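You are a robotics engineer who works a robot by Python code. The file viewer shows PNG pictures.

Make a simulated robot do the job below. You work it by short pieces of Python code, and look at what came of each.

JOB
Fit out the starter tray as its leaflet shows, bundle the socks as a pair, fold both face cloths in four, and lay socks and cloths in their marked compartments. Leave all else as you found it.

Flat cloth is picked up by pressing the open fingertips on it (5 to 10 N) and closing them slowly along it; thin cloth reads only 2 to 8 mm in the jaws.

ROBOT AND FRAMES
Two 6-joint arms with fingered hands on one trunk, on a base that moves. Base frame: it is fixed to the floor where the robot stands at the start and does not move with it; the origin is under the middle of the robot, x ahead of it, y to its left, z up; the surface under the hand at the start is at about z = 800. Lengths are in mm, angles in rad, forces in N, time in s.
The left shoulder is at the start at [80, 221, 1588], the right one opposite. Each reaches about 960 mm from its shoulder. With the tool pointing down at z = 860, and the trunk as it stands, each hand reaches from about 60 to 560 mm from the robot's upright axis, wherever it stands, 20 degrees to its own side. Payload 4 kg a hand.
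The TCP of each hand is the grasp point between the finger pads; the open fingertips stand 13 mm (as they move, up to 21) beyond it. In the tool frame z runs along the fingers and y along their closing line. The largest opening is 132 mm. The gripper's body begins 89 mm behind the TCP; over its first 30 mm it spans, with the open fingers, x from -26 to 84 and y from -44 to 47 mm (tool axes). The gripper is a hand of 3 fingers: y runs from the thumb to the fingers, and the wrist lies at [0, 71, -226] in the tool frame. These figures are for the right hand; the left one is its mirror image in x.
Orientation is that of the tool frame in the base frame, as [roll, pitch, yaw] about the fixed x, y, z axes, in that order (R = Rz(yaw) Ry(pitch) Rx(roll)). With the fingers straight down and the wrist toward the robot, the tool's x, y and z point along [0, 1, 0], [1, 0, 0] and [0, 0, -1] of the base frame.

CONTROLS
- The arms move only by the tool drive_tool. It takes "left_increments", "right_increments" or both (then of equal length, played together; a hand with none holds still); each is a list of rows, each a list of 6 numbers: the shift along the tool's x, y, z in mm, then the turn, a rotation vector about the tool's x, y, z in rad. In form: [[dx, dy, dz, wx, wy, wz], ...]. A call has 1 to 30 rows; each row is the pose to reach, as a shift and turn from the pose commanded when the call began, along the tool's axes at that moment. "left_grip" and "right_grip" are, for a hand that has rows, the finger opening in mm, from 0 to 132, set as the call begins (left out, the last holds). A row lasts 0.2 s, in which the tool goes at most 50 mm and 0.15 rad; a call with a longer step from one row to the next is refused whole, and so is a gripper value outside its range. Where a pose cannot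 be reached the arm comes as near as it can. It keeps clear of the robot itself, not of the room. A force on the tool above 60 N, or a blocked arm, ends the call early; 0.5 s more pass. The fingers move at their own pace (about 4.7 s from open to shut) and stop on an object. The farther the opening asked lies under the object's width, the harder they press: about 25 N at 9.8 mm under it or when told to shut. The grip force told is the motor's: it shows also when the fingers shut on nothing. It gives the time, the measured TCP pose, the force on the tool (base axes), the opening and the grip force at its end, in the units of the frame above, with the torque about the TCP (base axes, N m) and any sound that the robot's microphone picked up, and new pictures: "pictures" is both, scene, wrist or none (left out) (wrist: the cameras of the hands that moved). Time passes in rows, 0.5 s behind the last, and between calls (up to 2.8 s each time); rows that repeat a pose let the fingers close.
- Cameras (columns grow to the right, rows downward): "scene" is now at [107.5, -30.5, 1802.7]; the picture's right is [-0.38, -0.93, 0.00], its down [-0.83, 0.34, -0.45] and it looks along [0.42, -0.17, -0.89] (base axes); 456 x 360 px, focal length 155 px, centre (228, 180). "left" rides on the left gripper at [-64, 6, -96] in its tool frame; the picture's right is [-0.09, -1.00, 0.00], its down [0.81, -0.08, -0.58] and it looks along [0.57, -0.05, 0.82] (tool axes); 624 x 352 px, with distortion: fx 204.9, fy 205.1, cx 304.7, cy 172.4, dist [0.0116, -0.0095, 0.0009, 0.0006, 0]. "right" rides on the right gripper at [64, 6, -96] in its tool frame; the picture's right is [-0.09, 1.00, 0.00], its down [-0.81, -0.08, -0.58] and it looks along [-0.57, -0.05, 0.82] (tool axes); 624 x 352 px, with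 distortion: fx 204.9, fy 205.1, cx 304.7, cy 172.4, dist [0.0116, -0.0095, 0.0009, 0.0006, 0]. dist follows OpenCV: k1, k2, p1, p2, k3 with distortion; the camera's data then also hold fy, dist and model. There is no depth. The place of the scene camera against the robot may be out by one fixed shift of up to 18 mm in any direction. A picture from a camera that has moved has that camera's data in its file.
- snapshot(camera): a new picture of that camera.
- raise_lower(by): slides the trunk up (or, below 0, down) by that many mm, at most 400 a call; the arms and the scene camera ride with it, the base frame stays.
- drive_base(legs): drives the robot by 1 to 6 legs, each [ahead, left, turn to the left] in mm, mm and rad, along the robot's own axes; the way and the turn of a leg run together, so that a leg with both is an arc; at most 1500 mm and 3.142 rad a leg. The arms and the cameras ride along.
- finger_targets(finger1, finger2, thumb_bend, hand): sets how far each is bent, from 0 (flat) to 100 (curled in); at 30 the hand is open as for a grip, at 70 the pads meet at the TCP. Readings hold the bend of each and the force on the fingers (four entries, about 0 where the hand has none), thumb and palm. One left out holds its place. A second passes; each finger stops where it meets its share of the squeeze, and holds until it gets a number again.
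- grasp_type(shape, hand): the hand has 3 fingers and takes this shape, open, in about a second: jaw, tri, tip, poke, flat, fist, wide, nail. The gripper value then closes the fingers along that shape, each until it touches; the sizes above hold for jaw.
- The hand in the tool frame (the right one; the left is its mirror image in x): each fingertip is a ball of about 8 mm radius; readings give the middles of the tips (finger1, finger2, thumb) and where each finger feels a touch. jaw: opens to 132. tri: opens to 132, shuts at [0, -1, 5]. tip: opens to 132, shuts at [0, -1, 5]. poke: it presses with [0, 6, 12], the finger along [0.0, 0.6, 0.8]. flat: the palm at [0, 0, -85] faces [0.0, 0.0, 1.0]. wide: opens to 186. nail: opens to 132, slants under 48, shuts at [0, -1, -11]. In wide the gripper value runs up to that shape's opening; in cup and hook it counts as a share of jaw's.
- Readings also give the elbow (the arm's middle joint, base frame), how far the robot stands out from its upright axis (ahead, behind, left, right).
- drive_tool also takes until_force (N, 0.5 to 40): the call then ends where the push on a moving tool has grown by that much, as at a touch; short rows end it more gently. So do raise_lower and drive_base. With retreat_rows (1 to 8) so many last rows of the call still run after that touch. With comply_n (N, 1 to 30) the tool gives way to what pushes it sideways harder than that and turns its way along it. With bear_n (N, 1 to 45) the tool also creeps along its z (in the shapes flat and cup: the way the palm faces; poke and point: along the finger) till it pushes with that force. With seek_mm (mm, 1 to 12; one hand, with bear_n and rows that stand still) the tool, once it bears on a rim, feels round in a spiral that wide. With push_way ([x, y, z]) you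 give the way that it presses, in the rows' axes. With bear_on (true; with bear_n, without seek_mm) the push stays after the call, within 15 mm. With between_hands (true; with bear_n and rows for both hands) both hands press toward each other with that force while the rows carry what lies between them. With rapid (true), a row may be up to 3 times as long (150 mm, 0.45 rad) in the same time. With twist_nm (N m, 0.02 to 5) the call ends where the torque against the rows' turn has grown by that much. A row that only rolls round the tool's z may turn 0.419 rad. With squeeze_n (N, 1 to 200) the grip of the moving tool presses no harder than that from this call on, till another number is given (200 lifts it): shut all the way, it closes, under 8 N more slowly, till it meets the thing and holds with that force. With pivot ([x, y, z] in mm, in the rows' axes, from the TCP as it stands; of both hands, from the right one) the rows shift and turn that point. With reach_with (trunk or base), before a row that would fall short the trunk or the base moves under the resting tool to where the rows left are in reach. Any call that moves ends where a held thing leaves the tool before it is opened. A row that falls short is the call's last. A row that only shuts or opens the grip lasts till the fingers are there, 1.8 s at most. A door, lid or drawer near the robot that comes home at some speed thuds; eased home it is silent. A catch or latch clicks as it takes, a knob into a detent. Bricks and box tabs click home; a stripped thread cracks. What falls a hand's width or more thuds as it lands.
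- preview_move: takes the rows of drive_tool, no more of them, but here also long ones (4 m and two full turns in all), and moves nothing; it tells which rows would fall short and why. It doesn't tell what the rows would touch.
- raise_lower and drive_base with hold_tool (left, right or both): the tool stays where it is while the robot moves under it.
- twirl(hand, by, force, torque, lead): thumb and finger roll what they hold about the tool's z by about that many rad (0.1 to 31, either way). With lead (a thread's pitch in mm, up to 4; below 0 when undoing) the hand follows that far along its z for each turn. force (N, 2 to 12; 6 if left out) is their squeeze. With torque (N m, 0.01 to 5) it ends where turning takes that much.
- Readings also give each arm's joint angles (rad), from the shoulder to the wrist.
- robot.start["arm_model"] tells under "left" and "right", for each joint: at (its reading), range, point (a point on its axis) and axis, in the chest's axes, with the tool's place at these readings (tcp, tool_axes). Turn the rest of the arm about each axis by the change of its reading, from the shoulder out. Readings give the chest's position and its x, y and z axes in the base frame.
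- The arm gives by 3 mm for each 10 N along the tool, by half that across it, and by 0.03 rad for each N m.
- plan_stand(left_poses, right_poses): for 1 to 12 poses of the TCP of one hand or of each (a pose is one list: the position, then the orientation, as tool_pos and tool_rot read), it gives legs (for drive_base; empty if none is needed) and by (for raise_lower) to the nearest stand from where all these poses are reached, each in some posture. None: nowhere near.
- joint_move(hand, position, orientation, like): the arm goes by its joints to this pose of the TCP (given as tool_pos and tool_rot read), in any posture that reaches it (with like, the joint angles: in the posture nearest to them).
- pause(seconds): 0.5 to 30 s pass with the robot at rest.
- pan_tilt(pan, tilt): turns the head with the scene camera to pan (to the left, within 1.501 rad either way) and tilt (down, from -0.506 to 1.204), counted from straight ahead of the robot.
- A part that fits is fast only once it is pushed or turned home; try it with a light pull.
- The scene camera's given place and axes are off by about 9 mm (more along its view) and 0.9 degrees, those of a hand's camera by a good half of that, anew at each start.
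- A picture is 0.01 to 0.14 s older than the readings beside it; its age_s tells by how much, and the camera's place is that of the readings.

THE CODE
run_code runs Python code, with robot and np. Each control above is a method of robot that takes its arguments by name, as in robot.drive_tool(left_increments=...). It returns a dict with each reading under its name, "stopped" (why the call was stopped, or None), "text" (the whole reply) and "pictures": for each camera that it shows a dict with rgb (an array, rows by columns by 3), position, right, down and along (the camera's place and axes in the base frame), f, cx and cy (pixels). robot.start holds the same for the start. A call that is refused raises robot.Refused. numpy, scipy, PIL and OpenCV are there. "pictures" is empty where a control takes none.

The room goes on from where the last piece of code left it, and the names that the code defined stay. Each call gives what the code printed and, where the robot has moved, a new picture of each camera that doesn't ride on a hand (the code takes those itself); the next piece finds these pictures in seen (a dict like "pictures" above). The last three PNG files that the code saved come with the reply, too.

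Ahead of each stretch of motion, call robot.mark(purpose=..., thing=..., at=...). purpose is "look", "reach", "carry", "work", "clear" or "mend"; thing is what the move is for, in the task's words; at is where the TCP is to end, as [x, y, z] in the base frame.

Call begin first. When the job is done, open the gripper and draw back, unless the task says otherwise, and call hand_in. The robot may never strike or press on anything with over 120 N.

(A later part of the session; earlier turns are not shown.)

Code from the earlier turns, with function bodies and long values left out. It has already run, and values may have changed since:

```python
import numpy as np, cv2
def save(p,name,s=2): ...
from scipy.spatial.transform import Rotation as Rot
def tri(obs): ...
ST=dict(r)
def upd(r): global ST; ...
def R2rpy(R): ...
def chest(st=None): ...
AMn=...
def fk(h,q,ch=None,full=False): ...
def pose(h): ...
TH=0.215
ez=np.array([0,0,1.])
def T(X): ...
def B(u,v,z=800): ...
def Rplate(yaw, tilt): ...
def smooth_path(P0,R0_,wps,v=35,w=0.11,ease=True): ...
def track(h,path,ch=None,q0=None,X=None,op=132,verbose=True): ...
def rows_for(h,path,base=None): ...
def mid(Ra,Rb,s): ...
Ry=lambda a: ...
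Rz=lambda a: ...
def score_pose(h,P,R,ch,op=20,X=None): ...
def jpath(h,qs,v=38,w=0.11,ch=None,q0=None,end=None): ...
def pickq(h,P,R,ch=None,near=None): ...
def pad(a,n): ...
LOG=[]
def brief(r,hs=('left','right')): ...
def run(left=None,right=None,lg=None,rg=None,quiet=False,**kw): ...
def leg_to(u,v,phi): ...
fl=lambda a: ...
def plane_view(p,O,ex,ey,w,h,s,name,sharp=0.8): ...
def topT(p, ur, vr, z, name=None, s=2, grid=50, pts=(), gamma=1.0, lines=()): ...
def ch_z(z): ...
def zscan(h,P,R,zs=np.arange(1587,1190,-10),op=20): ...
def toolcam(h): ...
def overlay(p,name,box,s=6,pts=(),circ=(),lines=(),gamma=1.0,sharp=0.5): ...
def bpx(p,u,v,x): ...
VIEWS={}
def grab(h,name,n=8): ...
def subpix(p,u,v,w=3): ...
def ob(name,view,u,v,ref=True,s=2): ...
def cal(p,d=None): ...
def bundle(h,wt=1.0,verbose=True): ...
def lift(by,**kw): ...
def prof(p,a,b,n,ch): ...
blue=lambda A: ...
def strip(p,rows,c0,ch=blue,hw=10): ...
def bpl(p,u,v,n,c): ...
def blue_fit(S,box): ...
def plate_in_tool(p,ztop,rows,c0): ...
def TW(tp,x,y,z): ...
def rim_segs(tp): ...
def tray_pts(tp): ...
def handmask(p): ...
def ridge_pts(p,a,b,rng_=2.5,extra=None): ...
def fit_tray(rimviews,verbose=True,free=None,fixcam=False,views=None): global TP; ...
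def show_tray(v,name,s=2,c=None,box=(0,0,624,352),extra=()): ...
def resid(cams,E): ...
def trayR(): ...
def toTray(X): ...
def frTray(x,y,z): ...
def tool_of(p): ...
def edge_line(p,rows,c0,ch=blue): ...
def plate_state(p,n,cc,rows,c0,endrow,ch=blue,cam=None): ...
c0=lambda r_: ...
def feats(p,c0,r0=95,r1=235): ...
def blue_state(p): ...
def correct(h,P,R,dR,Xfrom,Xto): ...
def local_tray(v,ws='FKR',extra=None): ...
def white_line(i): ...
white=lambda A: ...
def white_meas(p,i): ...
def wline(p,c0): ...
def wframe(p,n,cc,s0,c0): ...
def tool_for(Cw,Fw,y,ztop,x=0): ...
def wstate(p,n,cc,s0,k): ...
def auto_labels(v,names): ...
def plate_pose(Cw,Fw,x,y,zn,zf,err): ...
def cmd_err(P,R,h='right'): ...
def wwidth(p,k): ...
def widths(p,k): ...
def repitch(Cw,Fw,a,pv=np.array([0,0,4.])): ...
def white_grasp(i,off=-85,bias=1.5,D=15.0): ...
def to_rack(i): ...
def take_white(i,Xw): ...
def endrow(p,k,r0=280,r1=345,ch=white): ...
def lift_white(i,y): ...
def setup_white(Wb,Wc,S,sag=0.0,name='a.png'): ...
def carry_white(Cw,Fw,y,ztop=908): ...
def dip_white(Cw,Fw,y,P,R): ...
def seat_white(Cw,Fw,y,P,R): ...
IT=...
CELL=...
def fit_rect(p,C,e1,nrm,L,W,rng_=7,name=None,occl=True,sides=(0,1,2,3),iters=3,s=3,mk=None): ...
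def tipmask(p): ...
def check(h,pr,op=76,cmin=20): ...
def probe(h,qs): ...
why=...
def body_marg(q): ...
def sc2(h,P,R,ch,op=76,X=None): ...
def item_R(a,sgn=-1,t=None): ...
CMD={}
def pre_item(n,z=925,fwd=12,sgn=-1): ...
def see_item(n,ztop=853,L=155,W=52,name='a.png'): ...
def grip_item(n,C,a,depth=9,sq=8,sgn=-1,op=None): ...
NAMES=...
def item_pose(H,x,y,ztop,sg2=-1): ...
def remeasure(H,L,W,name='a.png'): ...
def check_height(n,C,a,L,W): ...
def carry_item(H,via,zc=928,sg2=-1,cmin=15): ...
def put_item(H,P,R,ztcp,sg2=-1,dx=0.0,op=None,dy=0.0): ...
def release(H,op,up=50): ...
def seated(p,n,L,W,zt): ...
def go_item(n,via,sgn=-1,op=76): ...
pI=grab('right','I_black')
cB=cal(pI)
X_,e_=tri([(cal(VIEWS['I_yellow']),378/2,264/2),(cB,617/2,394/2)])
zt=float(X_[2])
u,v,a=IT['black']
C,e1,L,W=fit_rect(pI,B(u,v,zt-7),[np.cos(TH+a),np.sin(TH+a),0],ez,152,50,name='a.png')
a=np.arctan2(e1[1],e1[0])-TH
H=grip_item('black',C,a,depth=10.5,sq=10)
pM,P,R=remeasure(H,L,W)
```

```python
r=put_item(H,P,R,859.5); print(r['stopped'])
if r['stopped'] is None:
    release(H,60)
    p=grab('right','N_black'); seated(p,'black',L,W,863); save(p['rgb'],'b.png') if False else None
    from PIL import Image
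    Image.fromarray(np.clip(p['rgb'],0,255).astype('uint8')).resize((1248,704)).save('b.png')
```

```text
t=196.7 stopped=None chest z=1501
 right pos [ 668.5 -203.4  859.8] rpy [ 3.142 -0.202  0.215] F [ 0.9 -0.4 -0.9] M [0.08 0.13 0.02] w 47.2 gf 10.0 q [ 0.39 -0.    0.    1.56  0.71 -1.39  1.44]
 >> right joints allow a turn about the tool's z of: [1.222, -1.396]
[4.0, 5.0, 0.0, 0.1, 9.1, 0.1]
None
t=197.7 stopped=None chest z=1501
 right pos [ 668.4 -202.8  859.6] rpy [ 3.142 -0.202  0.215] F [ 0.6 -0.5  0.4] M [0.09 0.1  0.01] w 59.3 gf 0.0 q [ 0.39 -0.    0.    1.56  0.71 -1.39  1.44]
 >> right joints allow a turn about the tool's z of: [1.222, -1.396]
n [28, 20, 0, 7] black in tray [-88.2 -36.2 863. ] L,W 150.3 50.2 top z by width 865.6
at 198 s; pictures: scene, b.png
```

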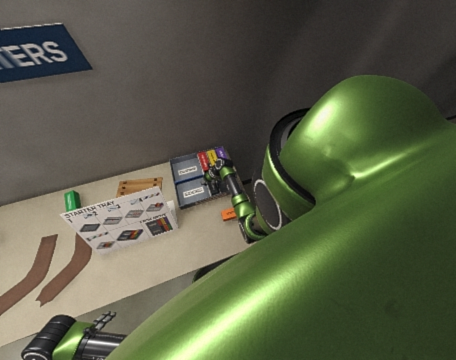

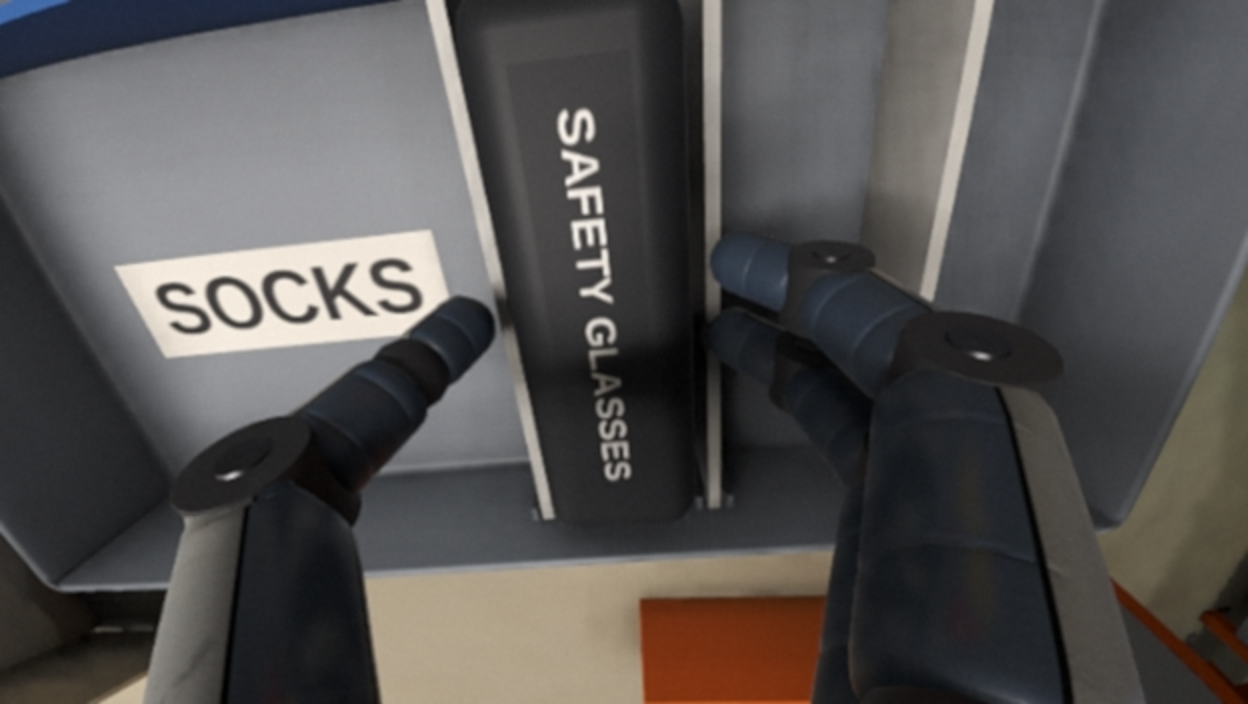

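```python
ch=chest()
u,v,a=IT['orange']
for z in (1501,1450,1400,1560):
  chz=ch_z(z)
  for sgn in (1,-1):
    for t in (-0.2,0,0.2):
        R_=item_R(a,sgn,t)
        o=[sc2('right',B(u,v,zz),R_,chz) for zz in (848,925)]
        s='pick z%d sgn%+d t%+.1f '%(z,sgn,t)+' '.join('%.1f'%x[0] for x in o)+' q '+(str(o[0][1].round(2)) if o[0][1] is not None else '')
        for sg2 in (1,-1):
            Rp=Rplate(TH+0.0035+sg2*np.pi/2,t)
            o2=[sc2('right',frTray(*CELL['orange'],zz),Rp,chz) for zz in (856,925)]
            s+=' | put%+d '%sg2+' '.join('%.1f'%x[0] for x in o2)+(' q7 %.1f'%o2[0][1][6] if o2[0][1] is not None else '')
        print(s)
print(AMn['right']['rg'])
```

```text
pick z1501 sgn+1 t-0.2 -2.3 -2.9 q [ 0.71 -0.63  0.    1.99  0.52 -0.81  2.61] | put+1 3.7 2.7 q7 -1.3 | put-1 2.4 1.1 q7 1.5
pick z1501 sgn+1 t+0.0 -1.7 -2.3 q [ 0.38 -0.65  0.    2.02  0.02 -0.67  3.12] | put+1 2.9 1.6 q7 -1.4 | put-1 3.2 1.9 q7 1.4
pick z1501 sgn+1 t+0.2 2.0 1.4 q [ 0.05 -0.63  0.    1.99 -0.51 -0.79 -2.64] | put+1 2.2 0.8 q7 -1.5 | put-1 3.7 3.1 q7 1.3
pick z1501 sgn-1 t-0.2 -1.8 -9.0 q [ 0.21 -0.27  0.    1.77 -0.06 -2.22  0.21] | put+1 3.7 2.7 q7 -1.3 | put-1 2.4 1.1 q7 1.5
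pick z1501 sgn-1 t+0.0 -1.7 -9.0 q [ 0.37 -0.28  0.    1.79 -0.01 -2.21 -0.01] | put+1 2.9 1.6 q7 -1.4 | put-1 3.2 1.9 q7 1.4
pick z1501 sgn-1 t+0.2 -1.8 -9.0 q [ 0.54 -0.27  0.    1.77  0.05 -2.22 -0.23] | put+1 2.2 0.8 q7 -1.5 | put-1 3.7 3.1 q7 1.3
pick z1450 sgn+1 t-0.2 -2.8 -3.0 q [ 0.71 -0.66  0.    2.16  0.47 -0.92  2.7 ] | put+1 3.0 1.8 q7 -1.4 | put-1 1.4 0.2 q7 1.6
pick z1450 sgn+1 t+0.0 -2.2 -2.4 q [ 0.38 -0.69  0.    2.18  0.01 -0.8   3.12] | put+1 2.0 0.7 q7 -1.5 | put-1 2.3 1.0 q7 1.5
pick z1450 sgn+1 t+0.2 1.6 1.4 q [ 0.05 -0.66  0.    2.16 -0.45 -0.91 -2.72] | put+1 1.1 -0.1 q7 -1.6 | put-1 3.4 2.1 q7 1.4
pick z1450 sgn-1 t-0.2 -9.0 -9.0 q  | put+1 3.0 1.8 q7 -1.4 | put-1 1.4 0.2 q7 1.6
pick z1450 sgn-1 t+0.0 -9.0 -9.0 q  | put+1 2.0 0.7 q7 -1.5 | put-1 2.3 1.0 q7 1.5
pick z1450 sgn-1 t+0.2 -9.0 -9.0 q  | put+1 1.1 -0.1 q7 -1.6 | put-1 3.4 2.1 q7 1.4
pick z1400 sgn+1 t-0.2 -3.0 -2.7 q [ 0.71 -0.68  0.    2.31  0.43 -1.05  2.77] | put+1 2.1 0.9 q7 -1.4 | put-1 0.5 -0.7 q7 1.7
pick z1400 sgn+1 t+0.0 -2.4 -2.1 q [ 0.38 -0.7   0.    2.34  0.01 -0.94  3.12] | put+1 1.1 -0.1 q7 -1.6 | put-1 1.4 0.2 q7 1.6
pick z1400 sgn+1 t+0.2 1.4 0.3 q [ 0.05 -0.68  0.    2.31 -0.41 -1.03 -2.79] | put+1 0.2 -0.9 q7 -1.7 | put-1 2.5 1.3 q7 1.5
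pick z1400 sgn-1 t-0.2 -9.0 -9.0 q  | put+1 2.1 0.9 q7 -1.4 | put-1 0.5 -0.7 q7 1.7
pick z1400 sgn-1 t+0.0 -9.0 -9.0 q  | put+1 1.1 -0.1 q7 -1.6 | put-1 1.4 0.2 q7 1.6
pick z1400 sgn-1 t+0.2 -9.0 -9.0 q  | put+1 0.2 -0.9 q7 -1.7 | put-1 2.5 1.3 q7 1.5
pick z1560 sgn+1 t-0.2 -1.6 -2.5 q [ 0.71 -0.57  0.    1.78  0.61 -0.68  2.49] | put+1 3.0 3.8 q7 -1.1 | put-1 2.0 2.2 q7 1.4
pick z1560 sgn+1 t+0.0 -1.0 -1.9 q [ 0.38 -0.59  0.    1.81  0.02 -0.52  3.11] | put+1 2.6 2.7 q7 -1.3 | put-1 2.6 3.0 q7 1.3
pick z1560 sgn+1 t+0.2 2.8 1.8 q [ 0.05 -0.57  0.    1.78 -0.6  -0.66 -2.52] | put+1 1.9 2.0 q7 -1.4 | put-1 3.1 3.8 q7 1.2
pick z1560 sgn-1 t-0.2 -0.4 -2.2 q [ 0.21 -0.23  0.    1.56 -0.06 -2.05  0.22] | put+1 3.0 3.8 q7 -1.1 | put-1 2.0 2.2 q7 1.4
pick z1560 sgn-1 t+0.0 -0.3 -2.1 q [ 0.37 -0.24  0.    1.58 -0.01 -2.04 -0.01] | put+1 2.6 2.7 q7 -1.3 | put-1 2.6 3.0 q7 1.3
pick z1560 sgn-1 t+0.2 -0.4 -2.2 q [ 0.54 -0.23  0.    1.56  0.05 -2.05 -0.24] | put+1 1.9 2.0 q7 -1.4 | put-1 3.1 3.8 q7 1.2
[[-1.867  1.867]
 [-1.152  2.164]
 [ 0.     0.   ]
 [ 0.035  2.566]
 [-2.862  2.862]
 [-2.007  2.007]
 [-3.002  3.002]]
at 198 s; pictures: none, as the robot has not moved
```

```python
Pc,Rc=CMD['right']
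q0=np.array(ST['right_joint angles'])
qup=pickq('right',Pc+[0,0,55],Rc)
Pp,Rp=pre_item('orange',sgn=1); qp=sc2('right',Pp,Rp,chest())[1]
print(qup.round(2),qp.round(2))
def showpath(h,pr,step=3):
    for k,(P_,R_) in enumerate(pr):
        if k%step==0 or k==len(pr)-1:
            tips=np.array([P_+R_@np.array(a) for a in([0,50,13],[0,-50,13])])
            print(k,T(P_).round(),'tipz',tips[:,2].min().round(),'zaxis',R_[:,2].round(2))
qm=(qup+qp)/2
pr=[(Pc+[0,0,12],Rc),(Pc+[0,0,35],Rc)]+jpath('right',[qp],q0=qup,v=40,w=0.145)
showpath('right',pr); w=track('right',pr,op=76)
print([round(body_marg(q),2) for q in w['qs']])
```

```text
[ 0.39 -0.    0.    1.71  0.7  -1.51  1.54] [ 0.13 -0.68  0.    2.25 -0.38 -0.93 -2.85]
0 [ 610. -342.  872.] tipz 859.0 zaxis [ 0.2   0.04 -0.98]
3 [ 620. -347.  914.] tipz 897.0 zaxis [ 0.34  0.04 -0.94]
6 [ 635. -348.  922.] tipz 896.0 zaxis [ 0.58  0.09 -0.81]
9 [ 639. -338.  936.] tipz 900.0 zaxis [ 0.73  0.21 -0.65]
12 [ 631. -320.  951.] tipz 906.0 zaxis [ 0.77  0.38 -0.51]
15 [ 610. -298.  960.] tipz 910.0 zaxis [ 0.71  0.56 -0.43]
18 [ 577. -278.  960.] tipz 910.0 zaxis [ 0.57  0.7  -0.42]
21 [ 537. -268.  952.] tipz 905.0 zaxis [ 0.38  0.78 -0.49]
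24 [ 493. -271.  938.] tipz 898.0 zaxis [ 0.19  0.76 -0.62]
27 [ 452. -290.  923.] tipz 892.0 zaxis [ 0.04  0.63 -0.77]
30 [ 419. -324.  912.] tipz 889.0 zaxis [-0.05  0.42 -0.91]
33 [ 396. -368.  910.] tipz 894.0 zaxis [-0.05  0.14 -0.99]
36 [ 385. -417.  922.] tipz 909.0 zaxis [ 0.03 -0.15 -0.99]
37 [ 385. -424.  925.] tipz 912.0 zaxis [ 0.05 -0.19 -0.98]
right 38 rows {'clear': 128.86, 'marg': 0.15, 'jump': 0.13} end q [ 0.13 -0.68  0.    2.25 -0.38 -0.93 -2.85]
[np.float64(0.51), np.float64(0.5), np.float64(0.49), np.float64(0.48), np.float64(0.46), np.float64(0.45), np.float64(0.43), np.float64(0.41), np.float64(0.4), np.float64(0.38), np.float64(0.37), np.float64(0.35), np.float64(0.34), np.float64(0.32), np.float64(0.31), np.float64(0.29), np.float64(0.28), np.float64(0.26), np.float64(0.25), np.float64(0.23), np.float64(0.22), np.float64(0.2), np.float64(0.19), np.float64(0.17), np.float64(0.16), np.float64(0.14), np.float64(0.13), np.float64(0.11), np.float64(0.1), np.float64(0.09), np.float64(0.08), np.float64(0.07), np.float64(0.06), np.float64(0.05), np.float64(0.04), np.float64(0.03), np.float64(0.02), np.float64(0.01)]
at 198 s; pictures: none, as the robot has not moved
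```

```python
from scipy.optimize import least_squares
def q_for_pos(h,Pt,q5,q6,q7,qi,ch=None):
    f=lambda x:fk(h,np.array([x[0],x[1],0,x[2],q5,q6,q7]),ch)[0]-Pt
    x=least_squares(f,[qi[0],qi[1],qi[3]]).x; return np.array([x[0],x[1],0,x[2],q5,q6,q7])
qa=q_for_pos('right',B(560,-365,935),0.25,-1.85,0.3,qup)
qb=q_for_pos('right',B(470,-400,935),-0.45,-1.6,-1.2,qup)
print(qa.round(2),qb.round(2))
pr=[(Pc+[0,0,12],Rc),(Pc+[0,0,35],Rc)]+jpath('right',[qa,qb,qp],q0=qup,v=40,w=0.145)
showpath('right',pr); w=track('right',pr,op=76)
print(np.round([body_marg(q) for q in w['qs']],2))
print(max(Rot.from_matrix(pr[i][1].T@pr[i+1][1]).magnitude() for i in range(len(pr)-1)))
```

```text
[ 0.35 -0.19  0.    1.96  0.25 -1.85  0.3 ] [ 0.28 -0.43  0.    2.16 -0.45 -1.6  -1.2 ]
0 [ 610. -342.  872.] tipz 859.0 zaxis [ 0.2   0.04 -0.98]
3 [ 601. -351.  917.] tipz 899.0 zaxis [ 0.27  0.02 -0.96]
6 [ 586. -362.  923.] tipz 897.0 zaxis [ 0.41  0.03 -0.91]
9 [ 570. -366.  931.] tipz 898.0 zaxis [ 0.5   0.12 -0.86]
12 [ 555. -366.  937.] tipz 898.0 zaxis [ 0.54  0.23 -0.81]
15 [ 539. -381.  941.] tipz 900.0 zaxis [ 0.54  0.29 -0.79]
18 [ 518. -397.  942.] tipz 906.0 zaxis [ 0.48  0.3  -0.82]
21 [ 486. -404.  938.] tipz 910.0 zaxis [ 0.35  0.31 -0.89]
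24 [ 445. -394.  930.] tipz 905.0 zaxis [ 0.15  0.32 -0.94]
27 [ 411. -393.  924.] tipz 902.0 zaxis [-0.02  0.24 -0.97]
30 [ 389. -403.  922.] tipz 903.0 zaxis [-0.09  0.09 -0.99]
33 [ 381. -415.  922.] tipz 906.0 zaxis [-0.06 -0.07 -1.  ]
36 [ 385. -424.  925.] tipz 912.0 zaxis [ 0.05 -0.19 -0.98]
right 37 rows {'clear': 200.17, 'marg': 0.15, 'jump': 0.14} end q [ 0.13 -0.68  0.    2.25 -0.38 -0.93 -2.85]
[0.51 0.5  0.49 0.48 0.46 0.44 0.43 0.41 0.39 0.37 0.35 0.34 0.32 0.3  0.28 0.26 0.25 0.23 0.21 0.2  0.18 0.16 0.15 0.13 0.12 0.1  0.09 0.08 0.07 0.05 0.04
 0.03 0.03 0.02 0.02 0.01 0.01]
0.14428097199763945
at 198 s; pictures: none, as the robot has not moved
```

```python
Pp,Rp=pre_item('orange',z=918,fwd=4,sgn=1); qp=sc2('right',Pp,Rp,chest())[1]; print(qp.round(2),body_marg(qp))
pr=[(Pc+[0,0,12],Rc),(Pc+[0,0,35],Rc)]+jpath('right',[qa,qb,qp],q0=qup,v=40,w=0.145)
def preview(h,pr):
    n=len(pr); idx=np.unique(np.linspace(0,n-1,min(n,30)).round().astype(int))
    return robot.preview_move(**{h+'_increments':rows_for(h,[pr[i] for i in idx])})['text']
pv=preview('right',pr); print(pv[:500])
if pv.startswith('every'):
    robot.mark(purpose='reach',thing=NAMES['orange'],at=fl(B(384,-412,850)))
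    r=run(right=pr,rg=76)
    p,C,a,L,W=see_item('orange',853,150,50)
```

```text
[ 0.07 -0.68  0.    2.22 -0.42 -0.94 -2.78] 0.08279895225388278
right hand would fall short: row 20, 21, 22, 23, 24, 25, 26, 27, 28, 29, 30 (row 20: joint 5 at its end (1 is at the shoulder); short by 24.0 mm and 4.939 rad; another posture of the arm reaches the last pose; with reach_with the robot looks for a place from which the rows are in reach)
right fingertips at the last pose, as now bent (base frame): [[431.0, -346.0, 915.0], [425.0, -324.0, 910.0], [502.0, -315.0, 914.0]]
at 198 s; pictures: scene
```

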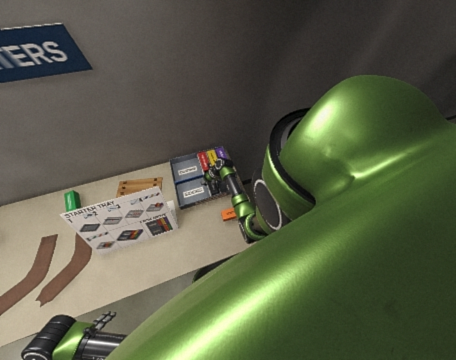

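```python
def rows_for(h,path,base=None):
    P0,R0_=base or CMD.get(h) or pose(h); out=[]; prev=np.zeros(3)
    for P,R in path:
        rv=Rot.from_matrix(R0_.T@R).as_rotvec(); n=np.linalg.norm(rv)
        if n>1e-6:
            alt=rv*(1-2*np.pi/n)
            if np.linalg.norm(alt-prev)<np.linalg.norm(rv-prev): rv=alt
        prev=rv; out.append(list(map(float,np.r_[R0_.T@(P-P0),rv])))
    return out
pv=preview('right',pr); print(pv[:500]); rw=np.array(rows_for('right',pr[:30])); print(np.linalg.norm(np.diff(rw[:,3:],axis=0),axis=1).round(2),len(pr))
```

```text
right hand would fall short: row 20, 21, 22, 23, 24, 25, 26, 27, 28, 29, 30 (row 20: the arm would meet the robot's body; short by 30.0 mm and 0.314 rad; another posture of the arm reaches the last pose; with reach_with the robot looks for a place from which the rows are in reach)
right fingertips at the last pose, as now bent (base frame): [[431.0, -346.0, 915.0], [425.0, -324.0, 910.0], [502.0, -315.0, 914.0]]
[0.   0.08 0.14 0.14 0.14 0.14 0.14 0.14 0.14 0.14 0.14 0.14 0.14 0.14 0.15 0.15 0.15 0.15 0.15 0.15 0.15 0.15 0.16 0.16 0.16 0.16 0.16 0.16 0.16] 37
at 198 s; pictures: scene
```

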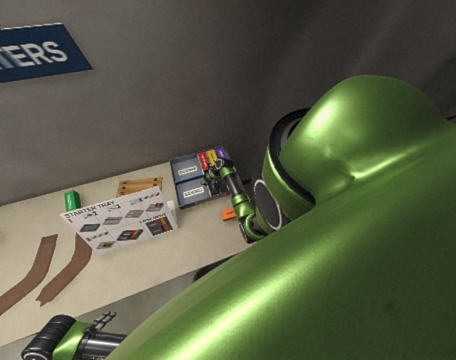

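```python
w=track('right',pr,op=76)
for i in range(20,37,2): print(i,w['qs'][i].round(2),T(pr[i][0]).round())
print(ST['right_elbow'],ST['chest position'])
for i in (22,24,30,36): print(i,fk('right',w['qs'][i],full=True)[2][[1,3,5]].round())
```

```text
right 37 rows {'clear': 200.17, 'marg': 0.16, 'jump': 0.14} end q [ 0.07 -0.68  0.    2.22 -0.42 -0.94 -2.78]
20 [ 0.3  -0.38  0.    2.14 -0.4  -1.67 -0.92] [ 498. -404.  942.]
22 [ 0.28 -0.42  0.    2.16 -0.45 -1.61 -1.17] [ 473. -401.  936.]
24 [ 0.26 -0.46  0.    2.17 -0.45 -1.54 -1.43] [ 445. -393.  929.]
26 [ 0.23 -0.5   0.    2.19 -0.45 -1.46 -1.68] [ 421. -390.  924.]
28 [ 0.2  -0.54  0.    2.2  -0.45 -1.36 -1.92] [ 402. -392.  920.]
30 [ 0.17 -0.58  0.    2.21 -0.44 -1.26 -2.15] [ 389. -397.  918.]
32 [ 0.14 -0.61  0.    2.22 -0.44 -1.15 -2.38] [ 382. -404.  916.]
34 [ 0.1  -0.65  0.    2.22 -0.43 -1.03 -2.61] [ 381. -412.  917.]
36 [ 0.07 -0.68  0.    2.22 -0.42 -0.94 -2.78] [ 384. -416.  918.]
[306.0, -362.0, 1126.0] [78.3, -237.9, 1500.7]
22 [[ 268. -372. 1501.]
 [ 156. -412. 1143.]
 [ 479. -295. 1162.]]
24 [[ 268. -372. 1501.]
 [ 144. -420. 1148.]
 [ 465. -295. 1159.]]
30 [[ 268. -372. 1501.]
 [ 114. -447. 1166.]
 [ 422. -296. 1150.]]
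36 [[ 268. -372. 1501.]
 [  94. -479. 1184.]
 [ 384. -300. 1139.]]
at 198 s; pictures: none, as the robot has not moved
```

```python
def ok_q(h,q,n=4):
    q0=np.array(ST[h+'_joint angles']); pr_=[fk(h,q0+(q-q0)*s) for s in np.linspace(0,1,n+1)[1:]]
    return robot.preview_move(**{h+'_increments':rows_for(h,pr_)})['text']
q0=np.array(ST['right_joint angles'])
for q4 in (1.7,2.2):
  for q1 in (-0.3,-0.15,0.0,0.1,0.2,0.3,0.5,0.8):
    lo,hi=-1.1,-0.2
    for it in range(5):
        m=(lo+hi)/2; q=q0.copy(); q[0]=q1;q[1]=m;q[3]=q4
        t=ok_q('right',q)
        if t.startswith('every'): hi=m
        else: lo=m; why=t
    print(q4,q1,round(hi,2),why[why.find('('):][:60])
```

```text
1.7 -0.3 -0.82 (row 4: the arm can't take that pose from this posture; shor
1.7 -0.15 -0.82 (row 4: the arm would meet the robot's body; short by 48.0 m
1.7 0.0 -0.82 (row 4: the arm would meet the robot's body; short by 52.0 m
1.7 0.1 -0.79 (row 4: the arm would meet the robot's body; short by 41.0 m
1.7 0.2 -0.59 (row 4: the arm would meet the robot's body; short by 86.0 m
1.7 0.3 -0.4 (row 4: the arm would meet the robot's body; short by 23.0 m
1.7 0.5 -0.4 (row 4: the arm would meet the robot's body; short by 12.0 m
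1.7 0.8 -0.4 (row 4: the arm would meet the robot's body; short by 14.0 m
2.2 -0.3 -1.07 (row 4: the arm would meet the robot's body; short by 14.0 m
2.2 -0.15 -1.07 (row 4: the arm would meet the robot's body; short by 14.0 m
2.2 0.0 -1.07 (row 4: the arm would meet the robot's body; short by 14.0 m
2.2 0.1 -0.88 (row 3: the arm would meet the robot's body; short by 76.0 m
2.2 0.2 -0.59 (row 4: the arm would meet the robot's body; short by 50.0 m
2.2 0.3 -0.4 (row 4: the arm would meet the robot's body; short by 16.0 m
2.2 0.5 -0.4 (row 4: the arm would meet the robot's body; short by 10.0 m
2.2 0.8 -0.4 (row 4: the arm would meet the robot's body; short by 13.0 m
at 198 s; pictures: scene
```

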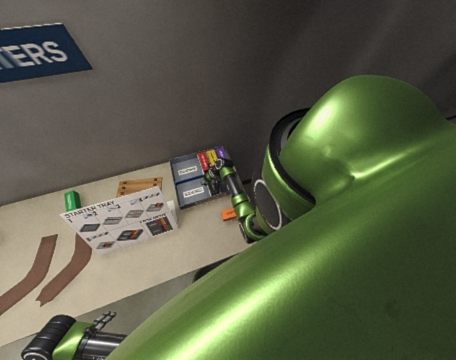

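```python
def body_marg(q): return q[1]-np.interp(q[0],[-0.3,0.0,0.1,0.2,0.28,0.8,1.1,1.4,1.6],[-0.85,-0.82,-0.79,-0.57,-0.39,-0.39,-0.5,-0.8,-1.0])
qa=q_for_pos('right',B(562,-385,935),0.2,-1.85,0.25,qup)
qb=q_for_pos('right',B(470,-455,935),-0.45,-1.55,-1.25,qup); print(qa.round(2),qb.round(2))
pr=[(Pc+[0,0,12],Rc),(Pc+[0,0,35],Rc)]+jpath('right',[qa,qb,qp],q0=qup,v=40,w=0.138)
showpath('right',pr,4); w=track('right',pr,op=76); print(np.round([body_marg(q) for q in w['qs']],2))
pv=preview('right',pr); print(pv[:300])
def run(left=None,right=None,lg=None,rg=None,quiet=False,chunk=30,**kw):
    paths={h:p for h,p in(('left',left),('right',right)) if p}
    n=max(len(p) for p in paths.values()); paths={h:pad(list(p),n) for h,p in paths.items()}
    for k in range(0,n,chunk):
        a=dict(kw)
        for h,p in paths.items(): a[h+'_increments']=rows_for(h,p[k:k+chunk])
        if k==0:
            if lg is not None: a['left_grip']=lg
            if rg is not None: a['right_grip']=rg
        r=upd(robot.drive_tool(**a)); LOG.append(r)
        for h,p in paths.items():
            tgt=p[min(k+chunk-1,n-1)]; P,R=pose(h)
            ok=r['stopped'] is None and not any(x in kw for x in('bear_n','comply_n','seek_mm')) and np.linalg.norm(P-tgt[0])<8
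            CMD[h]=tgt if ok else None
        if r['stopped']: break
    if not quiet: brief(r,tuple(paths))
    return r
if pv.startswith('every'):
    robot.mark(purpose='reach',thing=NAMES['orange'],at=fl(B(384,-412,850)))
    r=run(right=pr,rg=76,chunk=(len(pr)+1)//2)
    p,C,a,L,W=see_item('orange',853,150,50)
```

```text
[ 0.39 -0.19  0.    1.97  0.2  -1.85  0.25] [ 0.48 -0.44  0.    2.16 -0.45 -1.55 -1.25]
0 [ 610. -342.  872.] tipz 859.0 zaxis [ 0.2   0.04 -0.98]
4 [ 598. -360.  918.] tipz 897.0 zaxis [ 0.32  0.   -0.95]
8 [ 580. -378.  927.] tipz 896.0 zaxis [ 0.47  0.04 -0.88]
12 [ 560. -386.  936.] tipz 897.0 zaxis [ 0.55  0.18 -0.82]
16 [ 538. -419.  942.] tipz 902.0 zaxis [ 0.56  0.24 -0.79]
20 [ 502. -454.  942.] tipz 910.0 zaxis [ 0.46  0.25 -0.85]
24 [ 452. -448.  930.] tipz 905.0 zaxis [ 0.23  0.28 -0.93]
28 [ 413. -432.  921.] tipz 900.0 zaxis [ 0.02  0.22 -0.97]
32 [ 389. -424.  917.] tipz 900.0 zaxis [-0.07  0.06 -1.  ]
36 [ 383. -419.  917.] tipz 903.0 zaxis [-0.01 -0.14 -0.99]
38 [ 384. -416.  918.] tipz 905.0 zaxis [ 0.05 -0.19 -0.98]
right 39 rows {'clear': 210.53, 'marg': 0.16, 'jump': 0.14} end q [ 0.07 -0.68  0.    2.22 -0.42 -0.94 -2.78]
[ 0.39  0.39  0.38  0.36  0.35  0.33  0.31  0.29  0.27  0.25  0.23  0.21  0.19  0.16  0.14  0.12  0.1   0.07  0.05  0.03  0.01 -0.01 -0.04 -0.06 -0.08 -0.09
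 -0.11 -0.13 -0.14 -0.16 -0.18 -0.19 -0.19 -0.13 -0.07  0.    0.07  0.12  0.12]
right hand would fall short: row 18, 19, 20, 21, 22, 23, 24, 25, 26, 27, 28, 29, 30 (row 18: the arm would meet the robot's body; short by 13.0 mm and 0.14 rad; another posture of the arm reaches the last pose; with reach_with the robot looks for a place from which the rows are in reach)
right finge
at 198 s; pictures: scene
```

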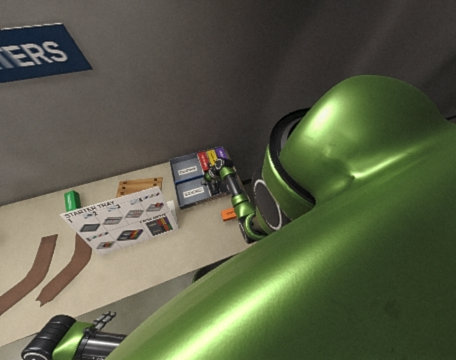

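```python
qa=q_for_pos('right',B(555,-335,935),0.25,-1.85,0.3,qup)
qb=q_for_pos('right',B(465,-335,935),-0.4,-1.55,-1.25,qup); print(qa.round(2),qb.round(2))
pr=[(Pc+[0,0,12],Rc),(Pc+[0,0,35],Rc)]+jpath('right',[qa,qb,qp],q0=qup,v=40,w=0.138)
showpath('right',pr,4); w=track('right',pr,op=76); print(np.round([body_marg(q) for q in w['qs']],2))
pv=preview('right',pr); print(pv[:300])
if pv.startswith('every'):
    robot.mark(purpose='reach',thing=NAMES['orange'],at=fl(B(384,-412,850)))
    r=run(right=pr,rg=76,chunk=(len(pr)+1)//2)
    p,C,a,L,W=see_item('orange',853,150,50)
```

```text
[ 0.27 -0.19  0.    1.96  0.25 -1.85  0.3 ] [ 0.1  -0.42  0.    2.15 -0.4  -1.55 -1.25]
0 [ 610. -342.  872.] tipz 859.0 zaxis [ 0.2   0.04 -0.98]
4 [ 596. -348.  918.] tipz 898.0 zaxis [ 0.31  0.01 -0.95]
8 [ 576. -347.  926.] tipz 897.0 zaxis [ 0.45  0.08 -0.89]
12 [ 555. -335.  935.] tipz 898.0 zaxis [ 0.51  0.23 -0.83]
16 [ 537. -328.  941.] tipz 900.0 zaxis [ 0.5   0.37 -0.78]
20 [ 514. -330.  944.] tipz 905.0 zaxis [ 0.42  0.43 -0.8 ]
24 [ 478. -335.  938.] tipz 908.0 zaxis [ 0.24  0.42 -0.87]
28 [ 428. -341.  926.] tipz 901.0 zaxis [ 0.01  0.34 -0.94]
32 [ 394. -367.  918.] tipz 898.0 zaxis [-0.09  0.14 -0.99]
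36 [ 383. -403.  916.] tipz 902.0 zaxis [-0.02 -0.11 -0.99]
38 [ 384. -416.  918.] tipz 905.0 zaxis [ 0.05 -0.19 -0.98]
right 39 rows {'clear': 176.67, 'marg': 0.16, 'jump': 0.13} end q [ 0.07 -0.68  0.    2.22 -0.42 -0.94 -2.78]
[0.39 0.39 0.38 0.36 0.35 0.33 0.31 0.3  0.28 0.26 0.24 0.22 0.22 0.23 0.25 0.26 0.28 0.3  0.32 0.33 0.35 0.36 0.37 0.37 0.37 0.36 0.35 0.33 0.31 0.29 0.27
 0.25 0.23 0.21 0.19 0.17 0.15 0.13 0.12]
every row is in reach
right fingertips at the last pose, as now bent (base frame): [[431.0, -346.0, 915.0], [425.0, -324.0, 910.0], [502.0, -315.0, 914.0]]
t=207.0 stopped=None chest z=1501
 right pos [ 463.6 -324.3  918. ] rpy [-3.14  -0.197 -1.308] F [0.  0.  0.2] M [0.01 0.02 0.02] w 75.7 gf 0.0 q [ 0.07 -0.69  0.    2.23 -0.42 -0.93 -2.77]
 >> right joints allow a turn about the tool's z of: [1.571, 0.0]
n [30, 30, 9, 9] orange [ 387.4 -415.6  853. ] ang 1.52 L,W 155.4 51.7
at 207 s; pictures: scene, a.png
```

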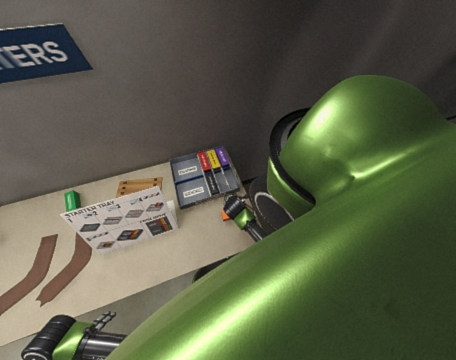

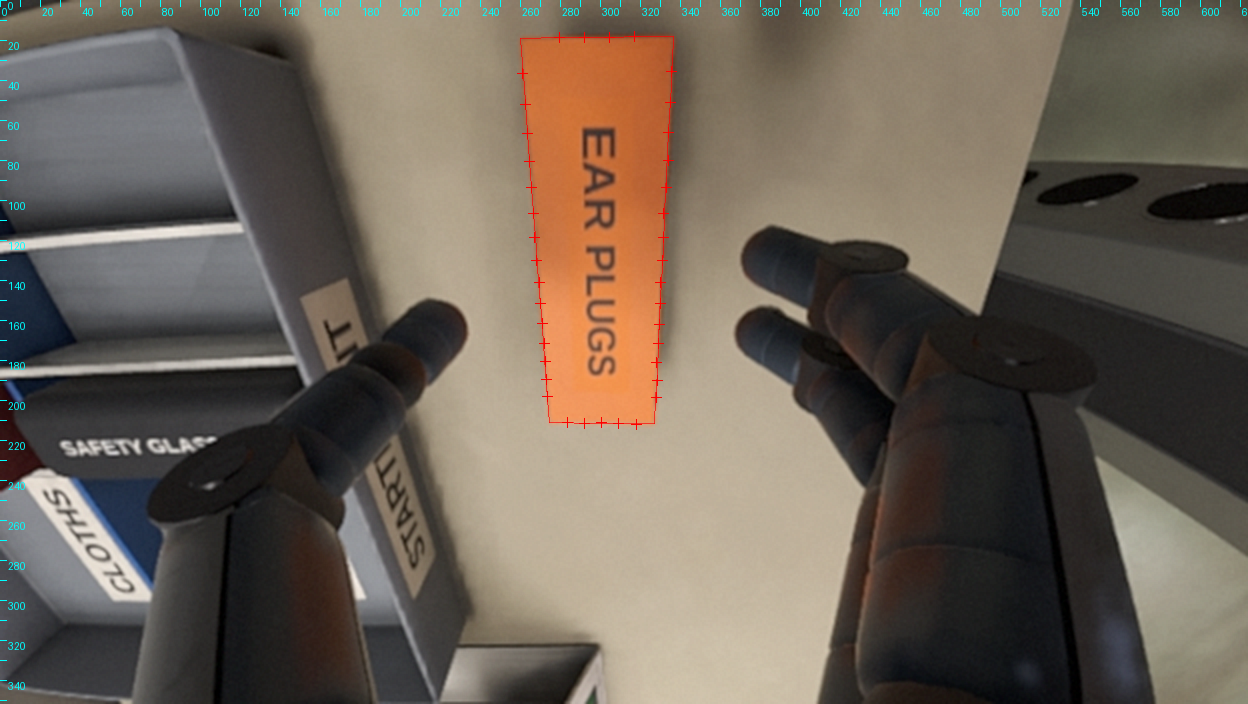

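```python
R_=item_R(a,1); Pg=C-[0,0,8.5]-4.5*R_[:,2]
w=track('right',smooth_path(*CMD['right'],[(Pg+[0,0,25],R_),(Pg,R_)],v=24,w=0.08)); print(np.round([body_marg(q) for q in w['qs']],2))
print(preview('right',[(Pg+[0,0,25],R_),(Pg,R_)])[:200])
assert preview('right',[(Pg+[0,0,25],R_),(Pg,R_)]).startswith('every')
H=grip_item('orange',C,a,8.5,8,1)
dz=check_height('orange',C,a,L,W); print(H)
```

```text
right 4 rows {'clear': 277.43, 'marg': 0.28, 'jump': 0.11} end q [ 0.04 -0.6   0.    1.99 -0.56 -0.86 -2.53]
[0.14 0.18 0.2  0.2 ]
every row is in reach
right fingertips at the last pose, as now bent (base frame): [[424.0, -342.0, 846.0], [421.0, -319.0, 841.0], [514.0, -315.0, 845.0]]
t=210.5 stopped=None chest z=1501
 right pos [ 467.5 -322.3  848.2] rpy [-3.142 -0.199 -1.409] F [-0.4 -0.1  0.2] M [ 0.04 -0.06  0.02] w 46.8 gf 7.5 q [ 0.04 -0.61  0.    1.99 -0.56 -0.86 -2.52]
 >> right joints allow a turn about the tool's z of: [1.745, -0.175]
[4.0, 3.5, 0.1, 0.0, 7.3, 0.0] [[12.2, 32.3, 4.9], [-11.8, 31.6, 5.4], [-0.2, -31.5, 4.2]]
n [29, 30, 9, 0] W far 51.73 near 51.94 -> top z 854.0 W 51.4
{'n': 'orange', 'C': array([ 2.651,  1.519, -4.225]), 'e1': array([ 0.981, -0.001,  0.195]), 'up': array([ 0.195, -0.002, -0.981])}
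at 211 s; pictures: scene
```

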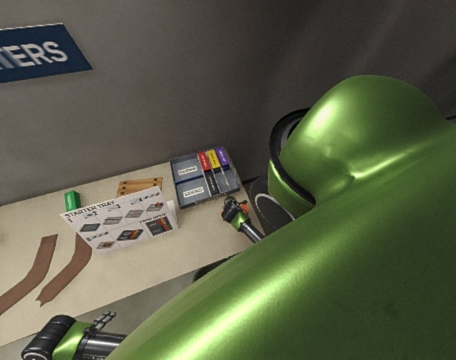

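```python
H['C']=H['C']+H['up']*dz; W=51.4; L=154.8
Pc,Rc=CMD['right']; Pt,Rt=item_pose(H,*CELL['orange'],925,1)
for via in ([(420,-365,0.3),(510,-350,0.8)],[(430,-380,0.4),(520,-375,0.85)],[(440,-390,0.5),(525,-390,0.9)]):
    zc=930
    wp=[(np.r_[Pc[:2],zc-25],Rc)]+[(B(u,v,zc),mid(Rc,Rt,s)) for u,v,s in via]+[(Pt,Rt)]
    pr=[(Pc+[0,0,4],Rc)]+smooth_path(Pc+[0,0,4],Rc,wp,v=36,w=0.10)
    w=track('right',pr,op=55)
    if w: print(np.round([body_marg(q) for q in w['qs']],2),np.round([q[5] for q in w['qs']],2)); print(preview('right',pr)[:150])
```

```text
right 19 rows {'clear': 148.22, 'marg': 0.07, 'jump': 0.14} end q [ 0.24  0.28  0.    1.37 -0.7  -1.89 -1.61]
[0.2  0.18 0.17 0.22 0.28 0.35 0.42 0.47 0.52 0.57 0.61 0.66 0.71 0.76 0.81 0.86 0.86 0.79 0.76] [-0.87 -0.92 -1.   -1.11 -1.25 -1.37 -1.47 -1.55 -1.62 -1.68 -1.74 -1.79 -1.84 -1.89 -1.92 -1.94 -1.93 -1.91 -1.89]
every row is in reach
right fingertips at the last pose, as now bent (base frame): [[667.0, -238.0, 917.0], [690.0, -233.0, 912.0], [692.0, -298.0, 91
right 20 rows {'clear': 169.65, 'marg': 0.08, 'jump': 0.15} end q [ 0.24  0.28  0.    1.37 -0.7  -1.89 -1.61]
[0.2  0.19 0.17 0.2  0.25 0.3  0.35 0.41 0.46 0.5  0.55 0.59 0.64 0.69 0.73 0.78 0.82 0.79 0.76 0.76] [-0.87 -0.92 -0.99 -1.09 -1.19 -1.29 -1.38 -1.47 -1.54 -1.61 -1.67 -1.72 -1.78 -1.82 -1.87 -1.9  -1.93 -1.93 -1.91 -1.89]
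every row is in reach
right fingertips at the last pose, as now bent (base frame): [[667.0, -238.0, 917.0], [690.0, -233.0, 912.0], [692.0, -298.0, 91
right 20 rows {'clear': 184.14, 'marg': 0.07, 'jump': 0.16} end q [ 0.24  0.28  0.    1.37 -0.7  -1.89 -1.61]
[0.2  0.18 0.17 0.2  0.24 0.29 0.33 0.38 0.43 0.48 0.53 0.57 0.62 0.66 0.71 0.74 0.73 0.73 0.75 0.76] [-0.87 -0.92 -0.99 -1.09 -1.18 -1.27 -1.36 -1.44 -1.52 -1.59 -1.65 -1.71 -1.77 -1.82 -1.86 -1.91 -1.94 -1.93 -1.91 -1.89]
every row is in reach
right fingertips at the last pose, as now bent (base frame): [[667.0, -238.0, 917.0], [690.0, -233.0, 912.0], [692.0, -298.0, 91
at 211 s; pictures: scene
```

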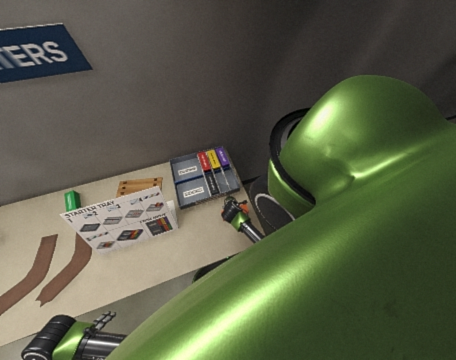

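```python
r=carry_item(H,[(430,-380,0.4),(520,-375,0.85)],zc=930,sg2=1)
p,P,R=remeasure(H,L,W)
```

```text
right 20 rows {'clear': 169.57, 'marg': 0.08, 'jump': 0.15} end q [ 0.24  0.28  0.    1.36 -0.69 -1.89 -1.61]
box-leaflet 213
t=215.2 stopped=None chest z=1501
 right pos [ 686.  -266.8  916.1] rpy [-3.14  -0.195 -2.924] F [-0.9 -0.6 -0.4] M [ 0.09 -0.13  0.  ] w 47.6 gf 8.2 q [ 0.24  0.26  0.    1.39 -0.7  -1.89 -1.61]
 >> right joints allow a turn about the tool's z of: [0.175, -1.396]
load [-0.5 -0.5 -0.6] [3.8, 3.6, 0.1, 0.0, 7.4, 0.0]
n [25, 20, 0, 9] in hand shift [-0.3 -0.8 -0.1] turn [ 0.    -0.    -0.001] L,W 154.8 51.0 tray [ -90.4 -100.1  922. ] yaw -0.001
at 215 s; pictures: scene, a.png
```

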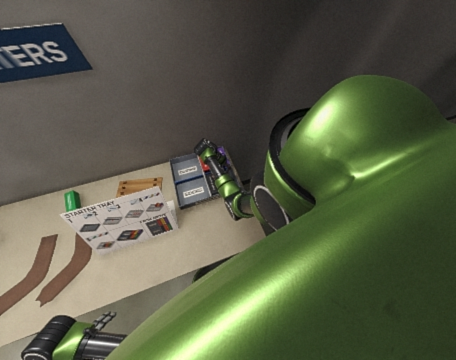

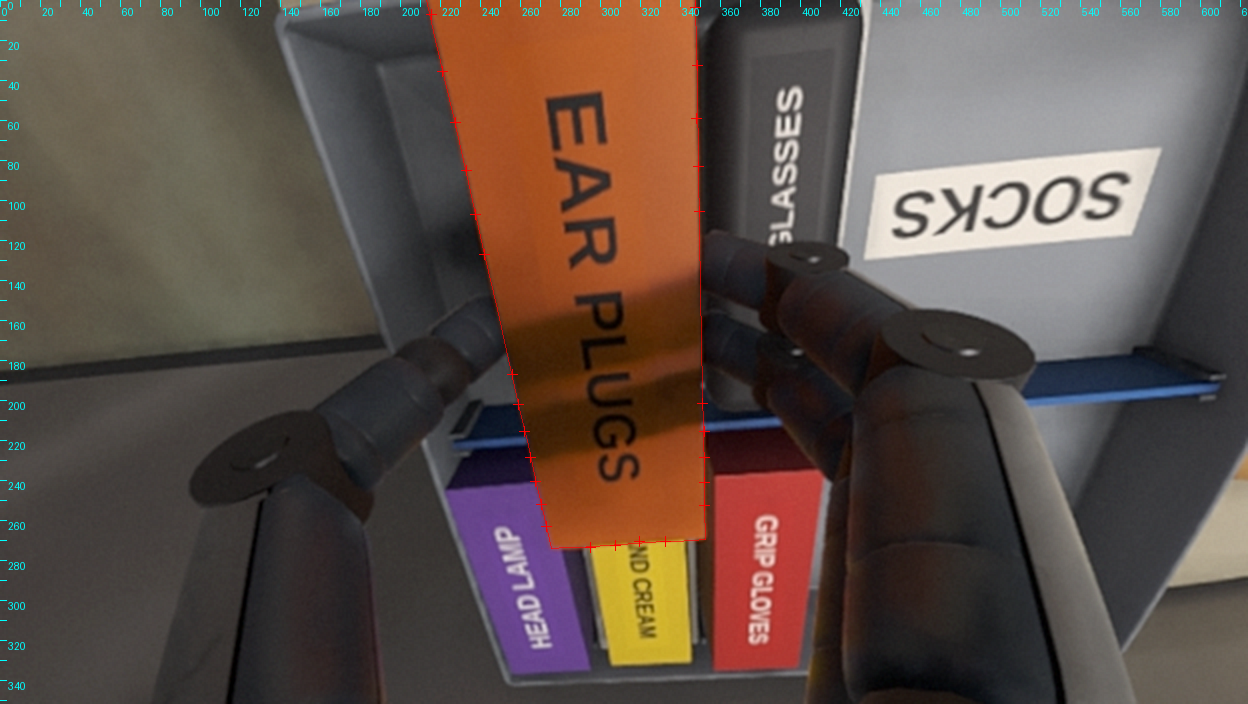

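```python
r=put_item(H,P,R,877,sg2=1,dy=-2.0)
if r['stopped'] is None:
    release(H,59)
    p=grab('right','N_orange'); seated(p,'orange',L,W,858); save(p,'b.png')
print(pose('right')[0],ST['right_finger forces'])
```

```text
t=218.1 stopped=None chest z=1501
 right pos [ 686.1 -267.   877. ] rpy [-3.138 -0.194 -2.924] F [-0.4 -0.7  0. ] M [ 0.1  -0.07 -0.01] w 47.6 gf 7.6 q [ 0.24  0.27  0.    1.27 -0.68 -1.8  -1.54]
 >> right joints allow a turn about the tool's z of: [0.349, -1.396]
[3.9, 3.6, 0.1, 0.0, 7.4, 0.0]
t=219.2 stopped=None chest z=1501
 right pos [ 685.8 -267.4  877.3] rpy [-3.138 -0.194 -2.924] F [-0.6 -0.4  0.4] M [ 0.07 -0.11  0.01] w 57.7 gf 0.0 q [ 0.24  0.26  0.    1.27 -0.68 -1.8  -1.54]
 >> right joints allow a turn about the tool's z of: [0.349, -1.396]
n [28, 30, 9, 0] orange in tray [ -89.5 -101.4  858. ] L,W 154.8 51.9 top z by width 859.2
[ 685.8 -267.4  877.3] [0.0, 0.0, 0.0, 0.1, 0.1, 0.0]
at 219 s; pictures: scene, b.png
```

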